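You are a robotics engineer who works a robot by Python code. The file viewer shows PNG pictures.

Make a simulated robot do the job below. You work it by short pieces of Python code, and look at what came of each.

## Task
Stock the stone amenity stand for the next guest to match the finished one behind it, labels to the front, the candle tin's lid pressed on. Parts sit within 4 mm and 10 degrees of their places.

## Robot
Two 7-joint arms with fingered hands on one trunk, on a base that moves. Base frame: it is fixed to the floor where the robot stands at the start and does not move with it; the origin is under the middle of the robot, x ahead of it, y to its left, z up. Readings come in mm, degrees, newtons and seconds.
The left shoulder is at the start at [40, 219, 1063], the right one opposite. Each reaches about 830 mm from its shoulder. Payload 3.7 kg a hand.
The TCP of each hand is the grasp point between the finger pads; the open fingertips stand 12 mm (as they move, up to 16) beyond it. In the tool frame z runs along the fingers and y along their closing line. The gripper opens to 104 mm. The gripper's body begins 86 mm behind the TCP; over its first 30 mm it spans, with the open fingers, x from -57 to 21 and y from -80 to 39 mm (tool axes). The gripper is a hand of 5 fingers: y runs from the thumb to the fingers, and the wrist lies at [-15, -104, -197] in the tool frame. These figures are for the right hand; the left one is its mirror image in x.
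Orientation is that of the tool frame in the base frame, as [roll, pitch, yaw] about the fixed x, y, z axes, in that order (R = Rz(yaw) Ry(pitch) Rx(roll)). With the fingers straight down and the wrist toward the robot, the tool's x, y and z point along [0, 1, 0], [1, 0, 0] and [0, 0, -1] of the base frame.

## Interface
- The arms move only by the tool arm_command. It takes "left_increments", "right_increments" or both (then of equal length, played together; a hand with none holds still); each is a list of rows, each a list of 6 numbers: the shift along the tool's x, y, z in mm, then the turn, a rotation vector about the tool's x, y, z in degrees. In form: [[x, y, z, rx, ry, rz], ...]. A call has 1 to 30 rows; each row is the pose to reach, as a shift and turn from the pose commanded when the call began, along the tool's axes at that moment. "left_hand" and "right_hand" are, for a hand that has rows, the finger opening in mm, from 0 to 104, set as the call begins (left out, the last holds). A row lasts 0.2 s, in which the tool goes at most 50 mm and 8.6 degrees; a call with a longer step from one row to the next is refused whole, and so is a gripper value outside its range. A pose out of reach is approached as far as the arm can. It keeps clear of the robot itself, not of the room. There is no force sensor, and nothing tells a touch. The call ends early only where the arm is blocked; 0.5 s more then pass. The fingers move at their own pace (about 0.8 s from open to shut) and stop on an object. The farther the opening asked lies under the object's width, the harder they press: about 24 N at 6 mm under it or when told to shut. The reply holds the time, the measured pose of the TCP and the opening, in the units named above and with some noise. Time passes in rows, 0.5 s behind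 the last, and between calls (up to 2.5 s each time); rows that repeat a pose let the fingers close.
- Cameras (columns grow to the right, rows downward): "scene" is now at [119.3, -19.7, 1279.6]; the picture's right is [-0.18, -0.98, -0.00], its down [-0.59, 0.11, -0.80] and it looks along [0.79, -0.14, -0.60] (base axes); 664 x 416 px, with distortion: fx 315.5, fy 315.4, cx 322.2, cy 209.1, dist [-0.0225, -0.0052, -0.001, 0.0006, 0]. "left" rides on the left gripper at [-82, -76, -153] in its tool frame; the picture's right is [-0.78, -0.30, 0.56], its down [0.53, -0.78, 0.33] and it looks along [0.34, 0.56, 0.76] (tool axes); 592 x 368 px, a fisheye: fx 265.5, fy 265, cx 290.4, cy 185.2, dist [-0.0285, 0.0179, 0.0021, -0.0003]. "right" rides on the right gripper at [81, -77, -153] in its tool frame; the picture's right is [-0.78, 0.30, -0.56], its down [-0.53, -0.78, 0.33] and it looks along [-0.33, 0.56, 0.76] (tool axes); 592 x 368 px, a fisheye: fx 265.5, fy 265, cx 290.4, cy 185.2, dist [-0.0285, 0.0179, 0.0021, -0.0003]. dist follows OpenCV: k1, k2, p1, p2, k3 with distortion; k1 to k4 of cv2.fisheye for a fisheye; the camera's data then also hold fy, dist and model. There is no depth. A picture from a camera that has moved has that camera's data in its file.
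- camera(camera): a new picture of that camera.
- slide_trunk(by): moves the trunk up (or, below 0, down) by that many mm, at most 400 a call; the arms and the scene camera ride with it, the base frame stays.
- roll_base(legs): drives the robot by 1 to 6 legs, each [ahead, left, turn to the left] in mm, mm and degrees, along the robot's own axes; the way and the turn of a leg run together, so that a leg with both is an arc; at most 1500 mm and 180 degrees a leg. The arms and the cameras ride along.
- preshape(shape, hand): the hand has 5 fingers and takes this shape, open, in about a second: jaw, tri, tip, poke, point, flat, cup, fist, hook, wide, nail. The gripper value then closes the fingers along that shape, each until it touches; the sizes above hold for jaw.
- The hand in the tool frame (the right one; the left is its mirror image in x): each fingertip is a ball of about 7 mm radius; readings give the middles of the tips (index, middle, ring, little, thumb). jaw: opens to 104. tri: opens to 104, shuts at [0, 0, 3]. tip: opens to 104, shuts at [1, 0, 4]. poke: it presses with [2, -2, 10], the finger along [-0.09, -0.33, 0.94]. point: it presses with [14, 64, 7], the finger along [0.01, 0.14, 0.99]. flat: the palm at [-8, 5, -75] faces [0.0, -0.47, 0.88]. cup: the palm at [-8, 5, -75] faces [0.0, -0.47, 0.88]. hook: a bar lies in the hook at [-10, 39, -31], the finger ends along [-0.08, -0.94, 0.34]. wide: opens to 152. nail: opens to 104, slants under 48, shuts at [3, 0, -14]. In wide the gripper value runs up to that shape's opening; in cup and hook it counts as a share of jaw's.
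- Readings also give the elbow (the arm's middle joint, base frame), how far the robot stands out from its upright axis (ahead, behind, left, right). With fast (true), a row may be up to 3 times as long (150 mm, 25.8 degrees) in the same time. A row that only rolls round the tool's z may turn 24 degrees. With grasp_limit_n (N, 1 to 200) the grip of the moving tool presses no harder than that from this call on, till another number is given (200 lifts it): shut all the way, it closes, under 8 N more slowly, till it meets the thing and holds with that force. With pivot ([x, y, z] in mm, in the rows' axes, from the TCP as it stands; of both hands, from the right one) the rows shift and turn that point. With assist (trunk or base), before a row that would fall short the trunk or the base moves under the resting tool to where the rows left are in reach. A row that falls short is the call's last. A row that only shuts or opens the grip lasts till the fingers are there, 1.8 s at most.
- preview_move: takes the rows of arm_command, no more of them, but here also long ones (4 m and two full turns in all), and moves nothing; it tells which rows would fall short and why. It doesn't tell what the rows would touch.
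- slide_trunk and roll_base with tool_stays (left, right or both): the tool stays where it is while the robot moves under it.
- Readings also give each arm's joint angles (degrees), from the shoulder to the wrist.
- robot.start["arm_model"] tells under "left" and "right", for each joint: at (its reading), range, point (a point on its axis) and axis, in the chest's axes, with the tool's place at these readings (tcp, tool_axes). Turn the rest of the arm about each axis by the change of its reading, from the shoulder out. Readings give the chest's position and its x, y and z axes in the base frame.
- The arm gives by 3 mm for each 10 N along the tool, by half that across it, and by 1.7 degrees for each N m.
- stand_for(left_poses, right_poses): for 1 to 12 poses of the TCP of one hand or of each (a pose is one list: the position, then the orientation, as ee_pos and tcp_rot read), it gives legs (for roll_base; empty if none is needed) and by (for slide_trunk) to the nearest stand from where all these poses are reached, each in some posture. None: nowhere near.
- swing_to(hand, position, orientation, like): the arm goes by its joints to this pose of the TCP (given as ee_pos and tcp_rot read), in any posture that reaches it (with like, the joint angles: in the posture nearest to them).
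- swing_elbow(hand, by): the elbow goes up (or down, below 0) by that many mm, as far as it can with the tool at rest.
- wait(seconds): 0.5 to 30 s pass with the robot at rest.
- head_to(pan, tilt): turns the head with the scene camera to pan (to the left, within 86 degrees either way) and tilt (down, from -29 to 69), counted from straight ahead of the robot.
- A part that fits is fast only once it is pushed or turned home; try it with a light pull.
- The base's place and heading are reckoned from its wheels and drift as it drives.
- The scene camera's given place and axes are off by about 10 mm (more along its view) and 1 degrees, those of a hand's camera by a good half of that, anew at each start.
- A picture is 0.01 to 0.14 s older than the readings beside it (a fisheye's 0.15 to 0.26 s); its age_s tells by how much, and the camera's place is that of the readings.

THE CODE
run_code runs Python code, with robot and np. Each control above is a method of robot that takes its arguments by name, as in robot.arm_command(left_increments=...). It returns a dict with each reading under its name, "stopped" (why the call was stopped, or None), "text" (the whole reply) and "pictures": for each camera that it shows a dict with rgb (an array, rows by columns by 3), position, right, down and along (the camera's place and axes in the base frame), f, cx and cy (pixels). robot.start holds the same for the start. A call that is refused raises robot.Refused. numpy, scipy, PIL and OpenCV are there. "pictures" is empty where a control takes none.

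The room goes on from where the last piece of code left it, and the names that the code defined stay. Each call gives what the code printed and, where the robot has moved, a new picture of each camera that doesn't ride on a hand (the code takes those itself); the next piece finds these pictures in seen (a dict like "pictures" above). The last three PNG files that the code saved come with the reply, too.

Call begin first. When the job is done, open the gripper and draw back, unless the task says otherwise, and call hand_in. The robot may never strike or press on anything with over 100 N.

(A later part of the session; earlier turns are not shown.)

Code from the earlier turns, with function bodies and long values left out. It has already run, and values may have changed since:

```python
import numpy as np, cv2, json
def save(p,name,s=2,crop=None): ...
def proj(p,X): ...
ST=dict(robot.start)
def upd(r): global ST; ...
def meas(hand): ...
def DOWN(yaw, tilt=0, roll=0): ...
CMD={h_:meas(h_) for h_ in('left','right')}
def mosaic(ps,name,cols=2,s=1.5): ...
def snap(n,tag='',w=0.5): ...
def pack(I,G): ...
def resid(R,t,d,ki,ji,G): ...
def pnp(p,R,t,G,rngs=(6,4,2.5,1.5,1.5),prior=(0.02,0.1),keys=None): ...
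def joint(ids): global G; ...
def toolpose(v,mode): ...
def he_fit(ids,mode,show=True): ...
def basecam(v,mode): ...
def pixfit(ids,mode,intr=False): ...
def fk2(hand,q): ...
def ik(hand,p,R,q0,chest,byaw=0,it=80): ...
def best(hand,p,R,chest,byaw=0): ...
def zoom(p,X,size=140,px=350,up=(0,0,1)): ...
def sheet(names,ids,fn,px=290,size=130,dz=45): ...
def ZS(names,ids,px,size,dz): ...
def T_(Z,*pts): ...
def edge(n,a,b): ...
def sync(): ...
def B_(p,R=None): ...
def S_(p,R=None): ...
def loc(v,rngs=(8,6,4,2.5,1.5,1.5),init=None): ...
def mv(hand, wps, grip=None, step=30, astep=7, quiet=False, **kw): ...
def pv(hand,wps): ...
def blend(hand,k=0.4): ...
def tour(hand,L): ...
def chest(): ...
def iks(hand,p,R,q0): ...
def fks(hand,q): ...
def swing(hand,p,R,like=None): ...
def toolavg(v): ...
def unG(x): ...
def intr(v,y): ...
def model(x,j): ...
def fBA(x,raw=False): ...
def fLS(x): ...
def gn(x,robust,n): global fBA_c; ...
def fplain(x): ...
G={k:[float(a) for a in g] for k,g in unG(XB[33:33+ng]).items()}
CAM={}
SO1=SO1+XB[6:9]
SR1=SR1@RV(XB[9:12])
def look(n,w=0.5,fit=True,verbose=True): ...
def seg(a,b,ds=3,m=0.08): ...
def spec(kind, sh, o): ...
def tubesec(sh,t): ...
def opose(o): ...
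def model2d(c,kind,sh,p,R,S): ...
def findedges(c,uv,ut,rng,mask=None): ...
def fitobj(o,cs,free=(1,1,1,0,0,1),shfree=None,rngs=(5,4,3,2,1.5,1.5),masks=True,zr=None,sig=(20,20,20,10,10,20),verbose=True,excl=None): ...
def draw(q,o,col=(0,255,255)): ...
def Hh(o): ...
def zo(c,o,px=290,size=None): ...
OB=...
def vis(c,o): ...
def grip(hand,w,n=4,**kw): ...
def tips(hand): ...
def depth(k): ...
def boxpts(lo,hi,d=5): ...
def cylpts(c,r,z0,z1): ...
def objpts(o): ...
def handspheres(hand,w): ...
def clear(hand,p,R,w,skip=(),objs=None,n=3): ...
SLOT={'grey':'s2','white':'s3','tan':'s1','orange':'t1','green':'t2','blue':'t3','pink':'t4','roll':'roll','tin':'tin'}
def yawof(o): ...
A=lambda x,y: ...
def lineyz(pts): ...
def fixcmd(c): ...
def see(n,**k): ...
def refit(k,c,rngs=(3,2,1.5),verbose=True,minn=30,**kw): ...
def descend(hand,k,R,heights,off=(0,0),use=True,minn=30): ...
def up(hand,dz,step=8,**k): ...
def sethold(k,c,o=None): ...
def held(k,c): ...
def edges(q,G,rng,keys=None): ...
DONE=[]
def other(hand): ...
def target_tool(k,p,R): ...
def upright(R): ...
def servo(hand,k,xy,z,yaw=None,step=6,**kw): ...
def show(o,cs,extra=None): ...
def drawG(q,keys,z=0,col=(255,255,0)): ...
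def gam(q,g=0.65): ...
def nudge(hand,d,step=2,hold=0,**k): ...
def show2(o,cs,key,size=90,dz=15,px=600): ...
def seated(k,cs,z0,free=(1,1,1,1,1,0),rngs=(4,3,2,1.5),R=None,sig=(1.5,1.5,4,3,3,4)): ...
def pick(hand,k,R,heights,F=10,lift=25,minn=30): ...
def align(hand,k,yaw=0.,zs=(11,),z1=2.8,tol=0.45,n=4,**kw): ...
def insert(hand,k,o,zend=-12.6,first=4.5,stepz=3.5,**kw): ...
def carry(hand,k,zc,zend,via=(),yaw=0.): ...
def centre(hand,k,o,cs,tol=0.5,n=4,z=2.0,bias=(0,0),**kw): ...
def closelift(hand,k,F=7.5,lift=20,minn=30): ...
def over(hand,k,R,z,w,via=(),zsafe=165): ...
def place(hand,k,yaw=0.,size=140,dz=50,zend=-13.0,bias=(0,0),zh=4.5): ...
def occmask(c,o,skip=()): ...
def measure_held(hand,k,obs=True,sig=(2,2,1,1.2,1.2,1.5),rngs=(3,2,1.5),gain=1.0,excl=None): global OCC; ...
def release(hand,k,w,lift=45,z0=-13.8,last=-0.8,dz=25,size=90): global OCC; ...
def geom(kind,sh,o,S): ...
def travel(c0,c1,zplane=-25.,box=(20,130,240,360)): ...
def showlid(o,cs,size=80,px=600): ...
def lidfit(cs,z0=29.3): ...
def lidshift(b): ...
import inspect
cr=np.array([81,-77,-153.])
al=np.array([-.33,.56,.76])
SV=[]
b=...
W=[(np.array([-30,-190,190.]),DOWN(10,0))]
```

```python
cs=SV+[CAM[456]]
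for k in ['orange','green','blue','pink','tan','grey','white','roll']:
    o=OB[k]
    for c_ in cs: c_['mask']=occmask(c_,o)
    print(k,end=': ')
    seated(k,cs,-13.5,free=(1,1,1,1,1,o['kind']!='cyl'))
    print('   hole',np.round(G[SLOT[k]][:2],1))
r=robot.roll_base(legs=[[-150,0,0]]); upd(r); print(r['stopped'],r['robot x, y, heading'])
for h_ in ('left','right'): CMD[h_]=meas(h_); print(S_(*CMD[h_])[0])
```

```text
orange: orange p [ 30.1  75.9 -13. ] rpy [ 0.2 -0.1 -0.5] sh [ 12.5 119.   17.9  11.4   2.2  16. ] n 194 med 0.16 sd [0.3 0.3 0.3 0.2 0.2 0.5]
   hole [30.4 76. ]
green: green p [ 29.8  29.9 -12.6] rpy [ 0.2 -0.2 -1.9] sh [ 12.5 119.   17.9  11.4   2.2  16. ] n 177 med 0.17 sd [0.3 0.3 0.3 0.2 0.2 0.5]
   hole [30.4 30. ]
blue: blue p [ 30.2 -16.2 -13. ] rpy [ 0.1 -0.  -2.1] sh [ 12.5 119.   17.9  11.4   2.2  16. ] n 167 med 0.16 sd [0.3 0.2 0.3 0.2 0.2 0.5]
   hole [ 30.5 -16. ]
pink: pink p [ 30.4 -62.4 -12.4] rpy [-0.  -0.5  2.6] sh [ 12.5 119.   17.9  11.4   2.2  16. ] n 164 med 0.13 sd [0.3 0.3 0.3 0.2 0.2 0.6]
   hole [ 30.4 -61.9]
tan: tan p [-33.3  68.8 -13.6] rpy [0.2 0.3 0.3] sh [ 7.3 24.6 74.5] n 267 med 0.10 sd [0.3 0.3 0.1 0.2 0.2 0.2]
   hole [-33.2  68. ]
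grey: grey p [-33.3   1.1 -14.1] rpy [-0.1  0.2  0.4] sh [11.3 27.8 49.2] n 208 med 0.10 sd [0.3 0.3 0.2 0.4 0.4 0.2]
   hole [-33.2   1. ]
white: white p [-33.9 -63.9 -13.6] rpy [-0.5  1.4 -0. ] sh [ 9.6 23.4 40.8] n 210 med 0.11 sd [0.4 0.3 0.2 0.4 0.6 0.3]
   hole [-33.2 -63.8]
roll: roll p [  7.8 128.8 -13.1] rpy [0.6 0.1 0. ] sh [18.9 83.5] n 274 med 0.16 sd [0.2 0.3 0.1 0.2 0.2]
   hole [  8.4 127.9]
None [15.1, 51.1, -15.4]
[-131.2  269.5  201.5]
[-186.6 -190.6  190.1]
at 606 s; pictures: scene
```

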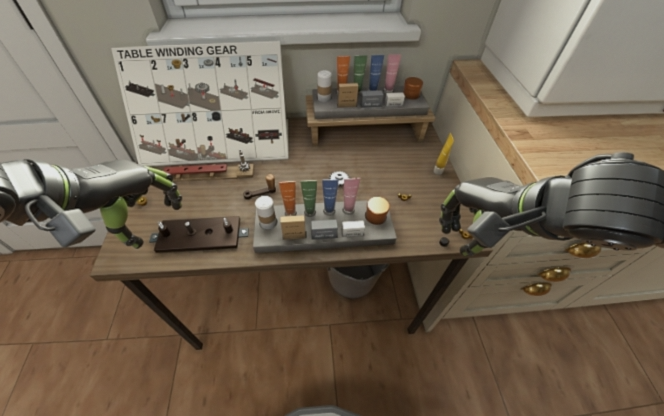

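```python
for P,yaw,tilt in [([-80,-110,130],15,-28),([-70,-120,130],20,-25),([-70,-120,140],15,-20)]:
    P=np.array(P,float); R=DOWN(yaw,tilt); W=[(np.array([-110,-150,180.]),DOWN(12,-10)),(P,R)]
    t=pv('right',W); cl=clear('right',P,R,26)
    print(P,yaw,tilt,'cam',(P+R@cr).round(0),(R@al).round(2),t,cl)
    if t is True and cl[0][1]>60:
        mv('right',W); a=see('right'); break
mosaic([gam(zoom(a,[0,0,40],380,1100)),],'a.png',1,1)
mosaic([gam(zoom(a,[360,-150,110],380,1100)),],'b.png',1,1)
save(a,'s.png')
```

```text
[ -80. -110.  130.] 15 -28 cam [-236.  -68.  229.] [ 0.9 -0.1 -0.4] True [('pink', 94.0), ('lid', 98.0), ('white', 101.0)]
right at [ -78.5 -110.   131.9] err [1.5 0.  1.9] [0.1 0.1 0. ] open 26.1 q [ 62.  58. -96. 124.  -9. -54.  90.] el [-360. -433.  345.]
look right 458 tool [ -77.8 -110.4  132.7] yaw 15.1 corr [ 0.1 -0.2  0.9 -0.  -0.1 -0. ] n 54 med 0.10
at 608 s; pictures: scene, a.png, b.png, s.png
```

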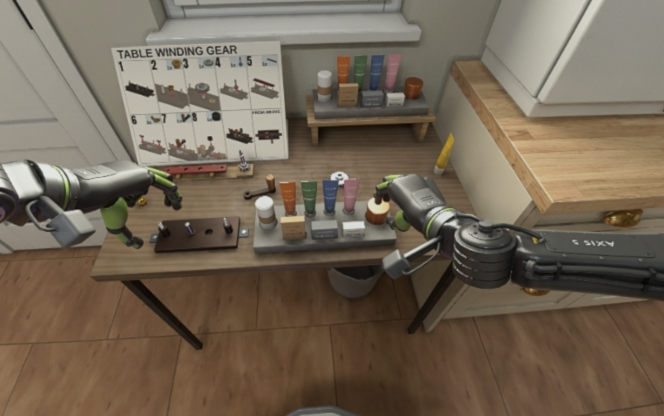

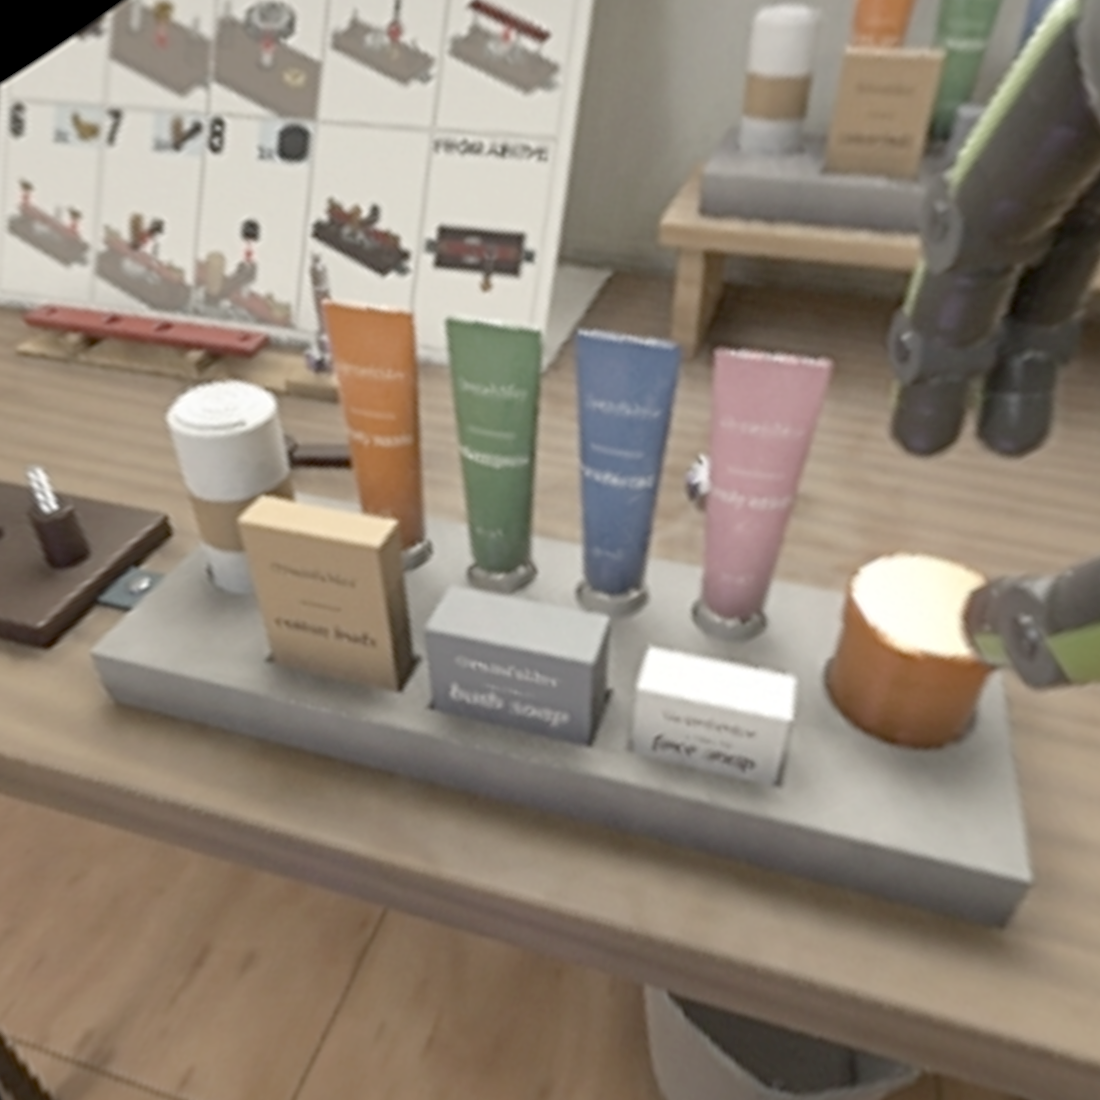

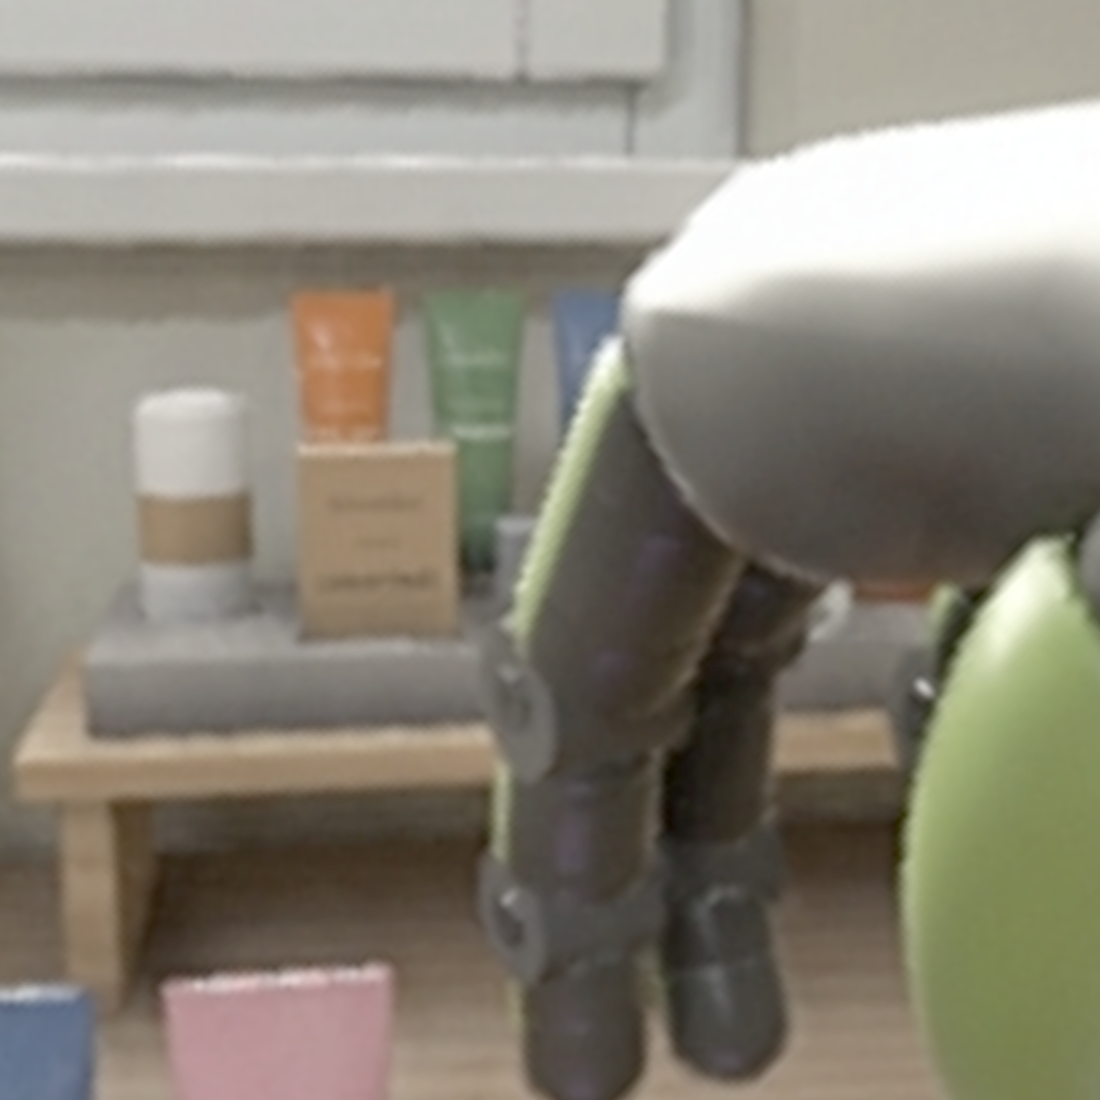

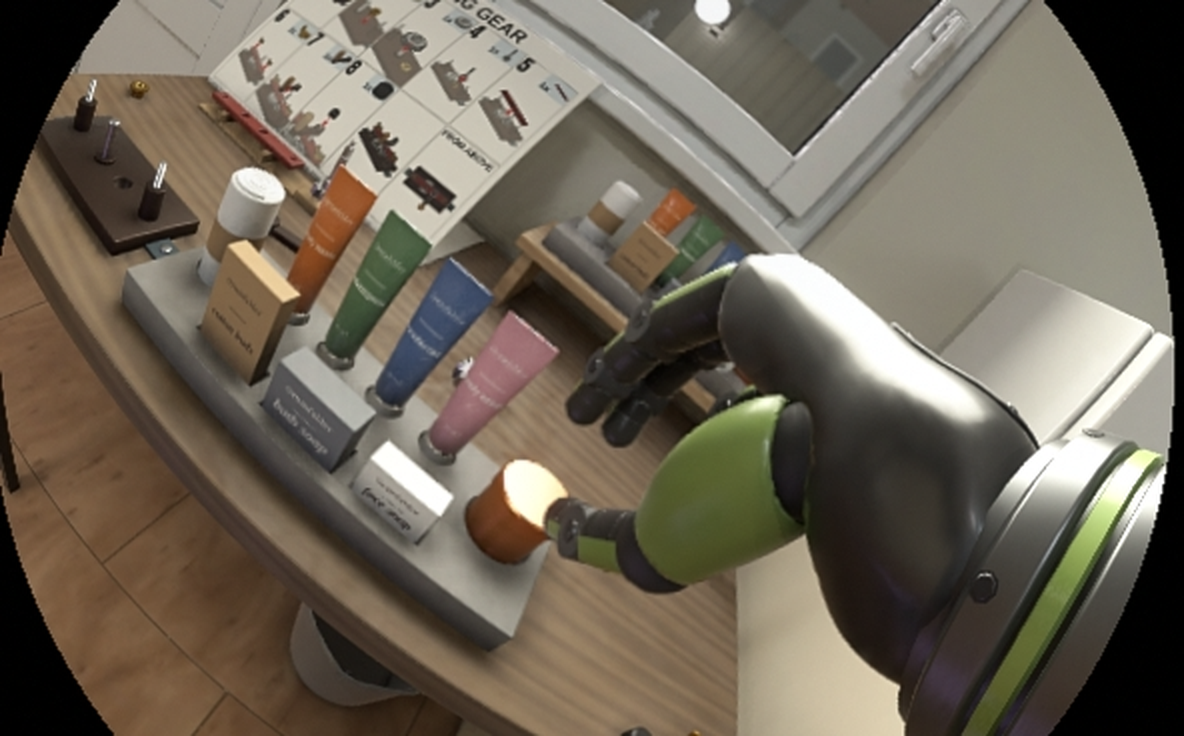

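```python
W=[(np.array([-90,-215,140.]),DOWN(0,-28))]
t=pv('right',W); cl=clear('right',*W[0],26); print(t,cl)
if t is True and cl[0][1]>60:
    mv('right',W); a=see('right')
mosaic([gam(zoom(a,[0,-60,40],260,800)),gam(zoom(a,[360,-150,100],380,800))],'a.png',2,1)
s0=robot.start['pictures']['scene']; s1=snap('scene')
print(s0['position'],s1['position'])
# both scene pictures warped to the table plane (stand frame)
def topv(s,z=-25):
    xs,ys=np.meshgrid(np.arange(330,-130,-0.6),np.arange(520,-440,-0.6),indexing='ij')
    X=np.stack([xs,ys,np.full_like(xs,z)],-1).reshape(-1,3)@SR1.T+SO1
    uv=proj(s,X).reshape(xs.shape+(2,)).astype(np.float32)
    return cv2.remap(s['rgb'],uv[...,0],uv[...,1],cv2.INTER_CUBIC)
try:
    q0=dict(s0); q0.setdefault('name','scene')
    mosaic([topv(q0),topv(s1)],'b.png',1,1)
except Exception as e: print('err',e)
```

```text
True [('lid', 131.0), ('stand', 140.0), ('tin', 143.0)]
right at [ -88.9 -213.4  137.8] err [ 1.1  1.6 -2.2] [ 0.1 -0.1  0.1] open 26.1 q [ 59.  70. -94. 128. -11. -59.  97.] el [-412. -467.  366.]
look right 459 tool [ -88.8 -213.3  139. ] yaw -0.0 corr [-0.3 -0.1  0.1  0.  -0.  -0.1] n 41 med 0.11
[ 119.3  -19.7 1279.6] [ 115.4   12.5 1362.4]
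at 610 s; pictures: scene, a.png, b.png
```

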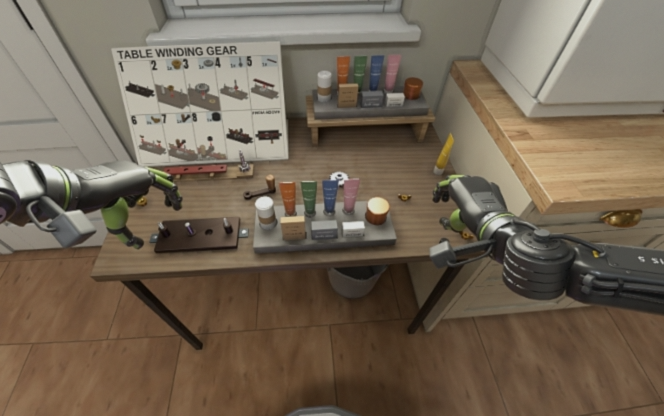

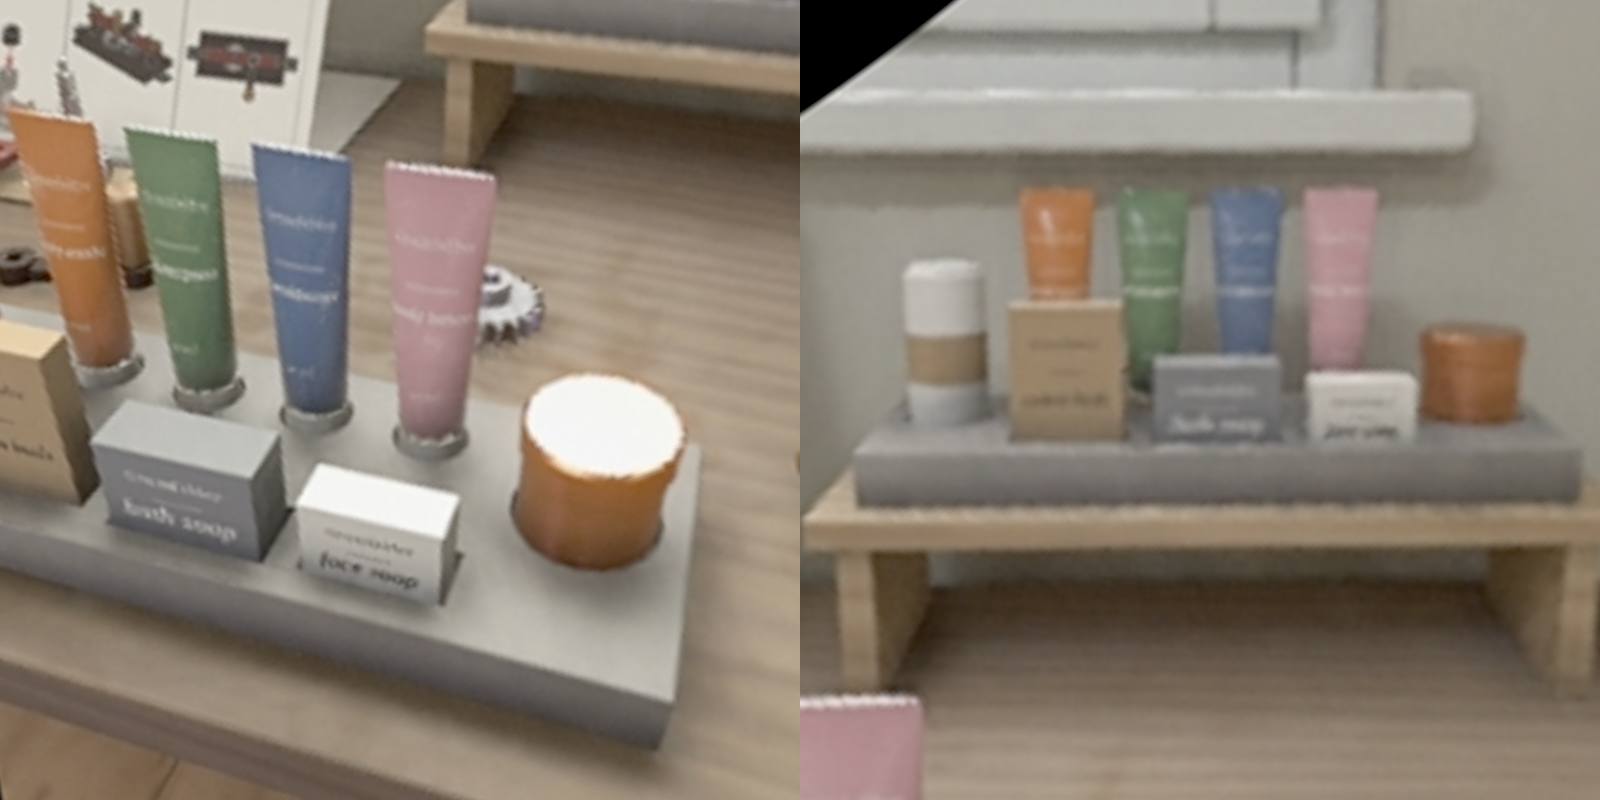

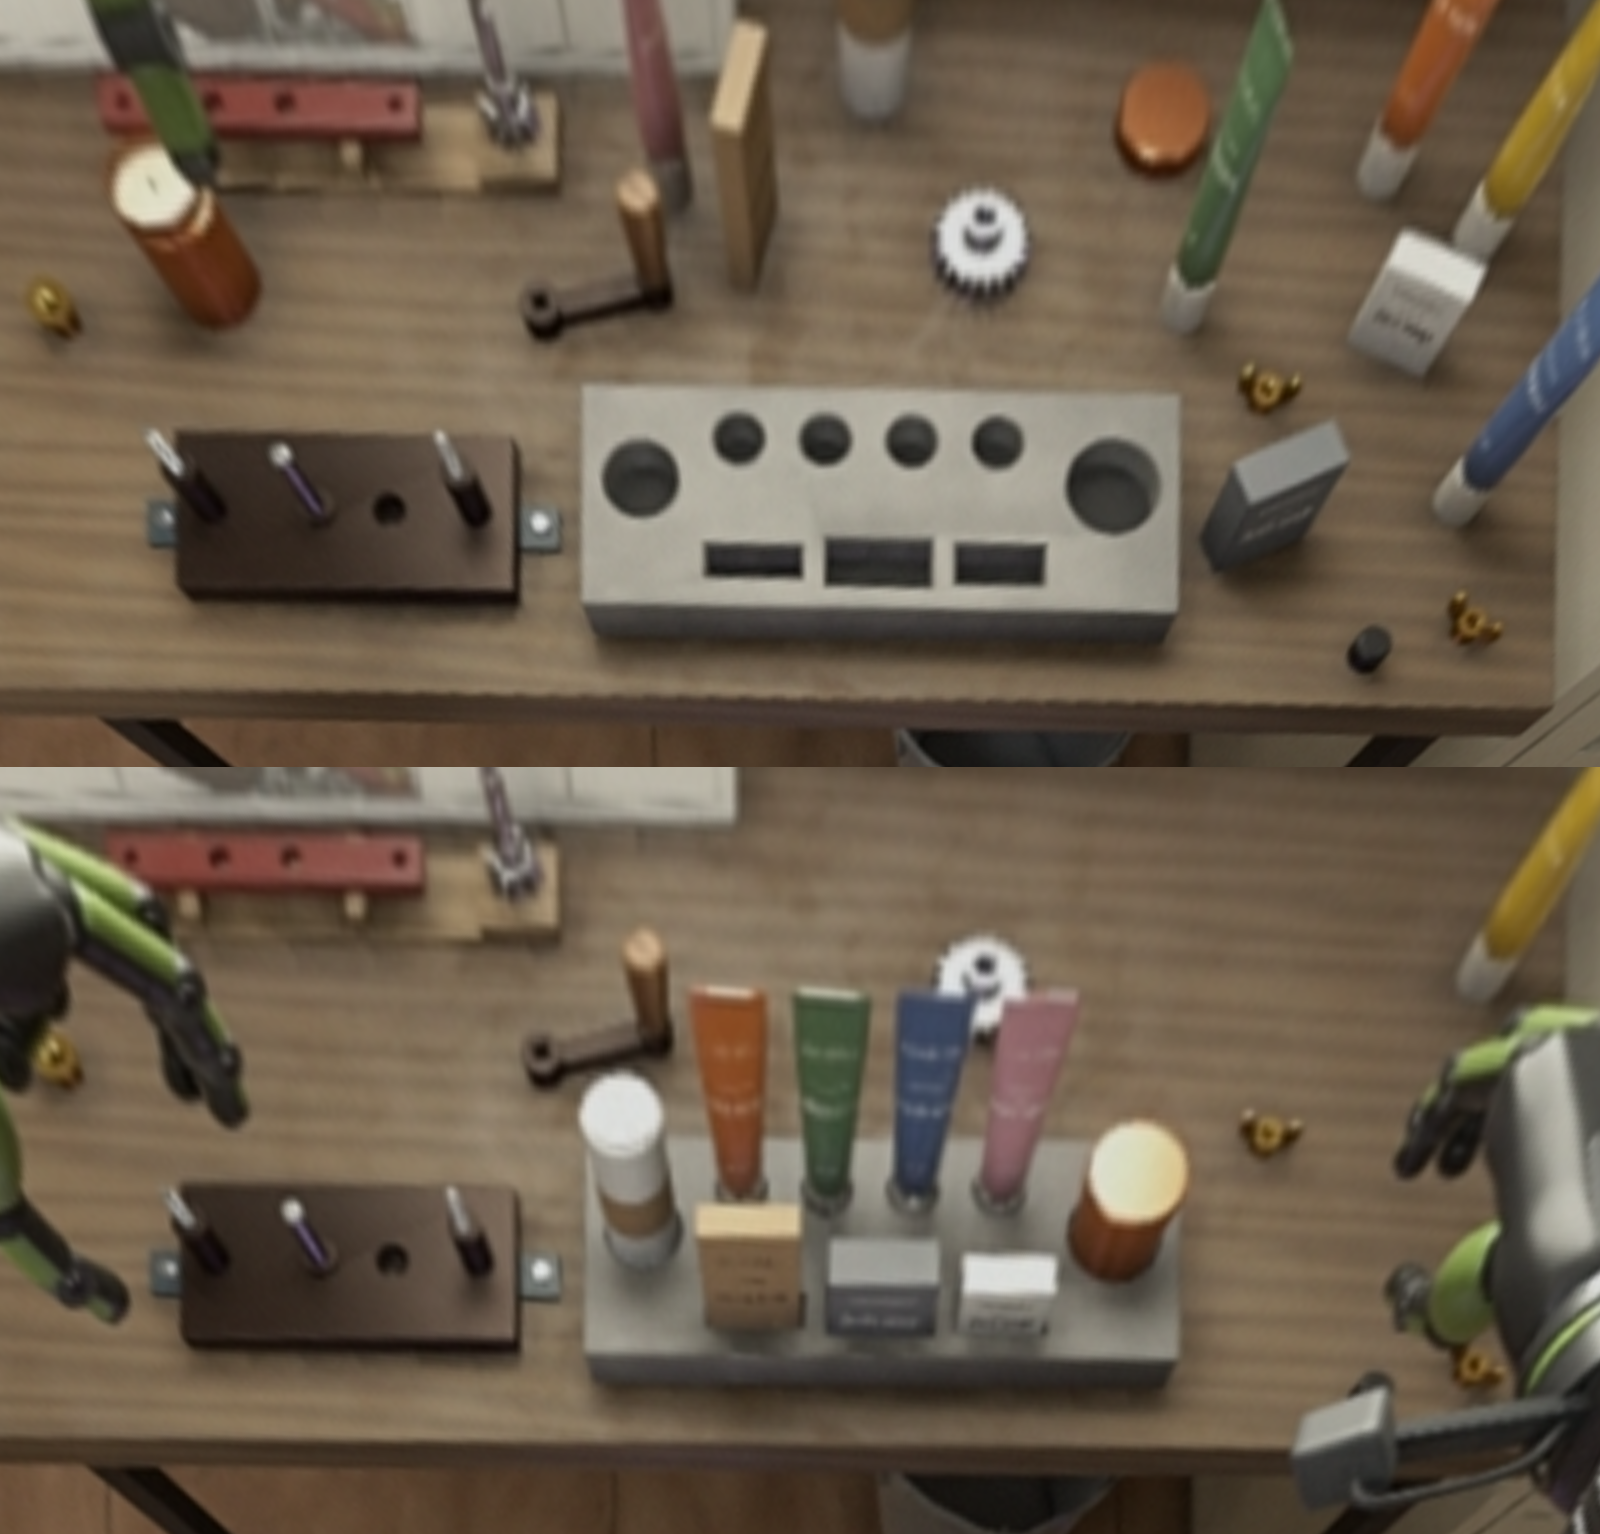

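```python
ol=lidfit([CAM[459],CAM[458],CAM[455],CAM[457]])
W=[(np.array([-170,-215,200.]),DOWN(5,-8))]
t=pv('right',W); print(t)
if t is True: mv('right',W)
grip('right',100); grip('left',100)
r=robot.wait(seconds=3); upd(r)
for h_ in ('left','right'):
    p,R=S_(*meas(h_)); print(h_,p,ST[h_+'_opening'],clear(h_,p,R,100))
s=snap('scene'); save(s,'s.png',s=4,crop=(230,30,480,270))
```

```text
lid p [   8.2 -124.3   29.5] rpy [ 0.4 -1.  -0. ] sh [25.3  9.  24.  11.6] n 182 med 0.13 sd [0.2 0.1 0.2 0.4 0.3]
True
right at [-172.4 -218.8  198.4] err [-2.4 -3.8 -1.6] [-0.2  0.2  0. ] open 26.1 q [ 74.  82. -88. 142.  37. -62.  69.] el [-463. -487.  416.]
left [-130.6  271.   201.6] 96.9 [('plate', 168.0), ('roll', 173.0), ('orange', 198.0)]
right [-172.  -219.   198.3] 95.6 [('counter', 190.0), ('lid', 197.0), ('stand', 208.0)]
at 619 s; pictures: scene, s.png
```

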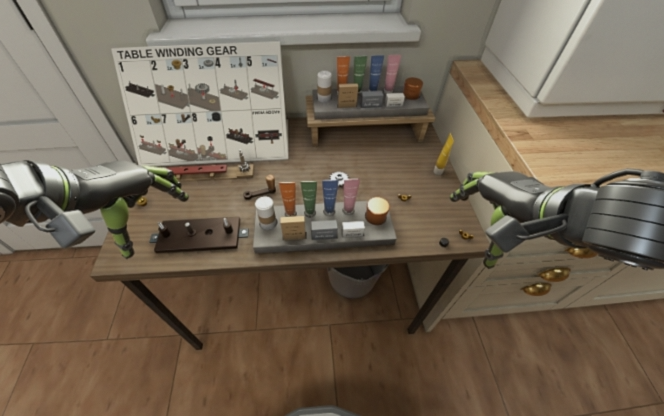

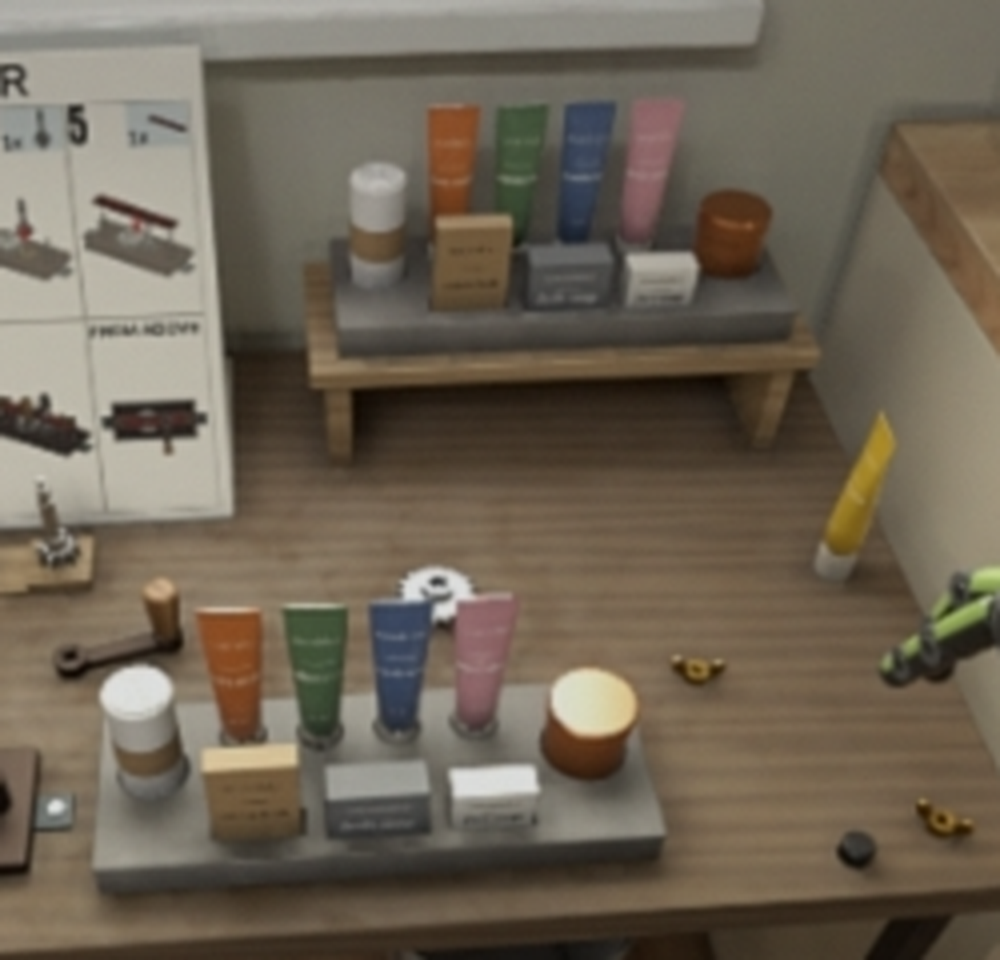

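Request:
hand_in()

```text
Handed in.
```

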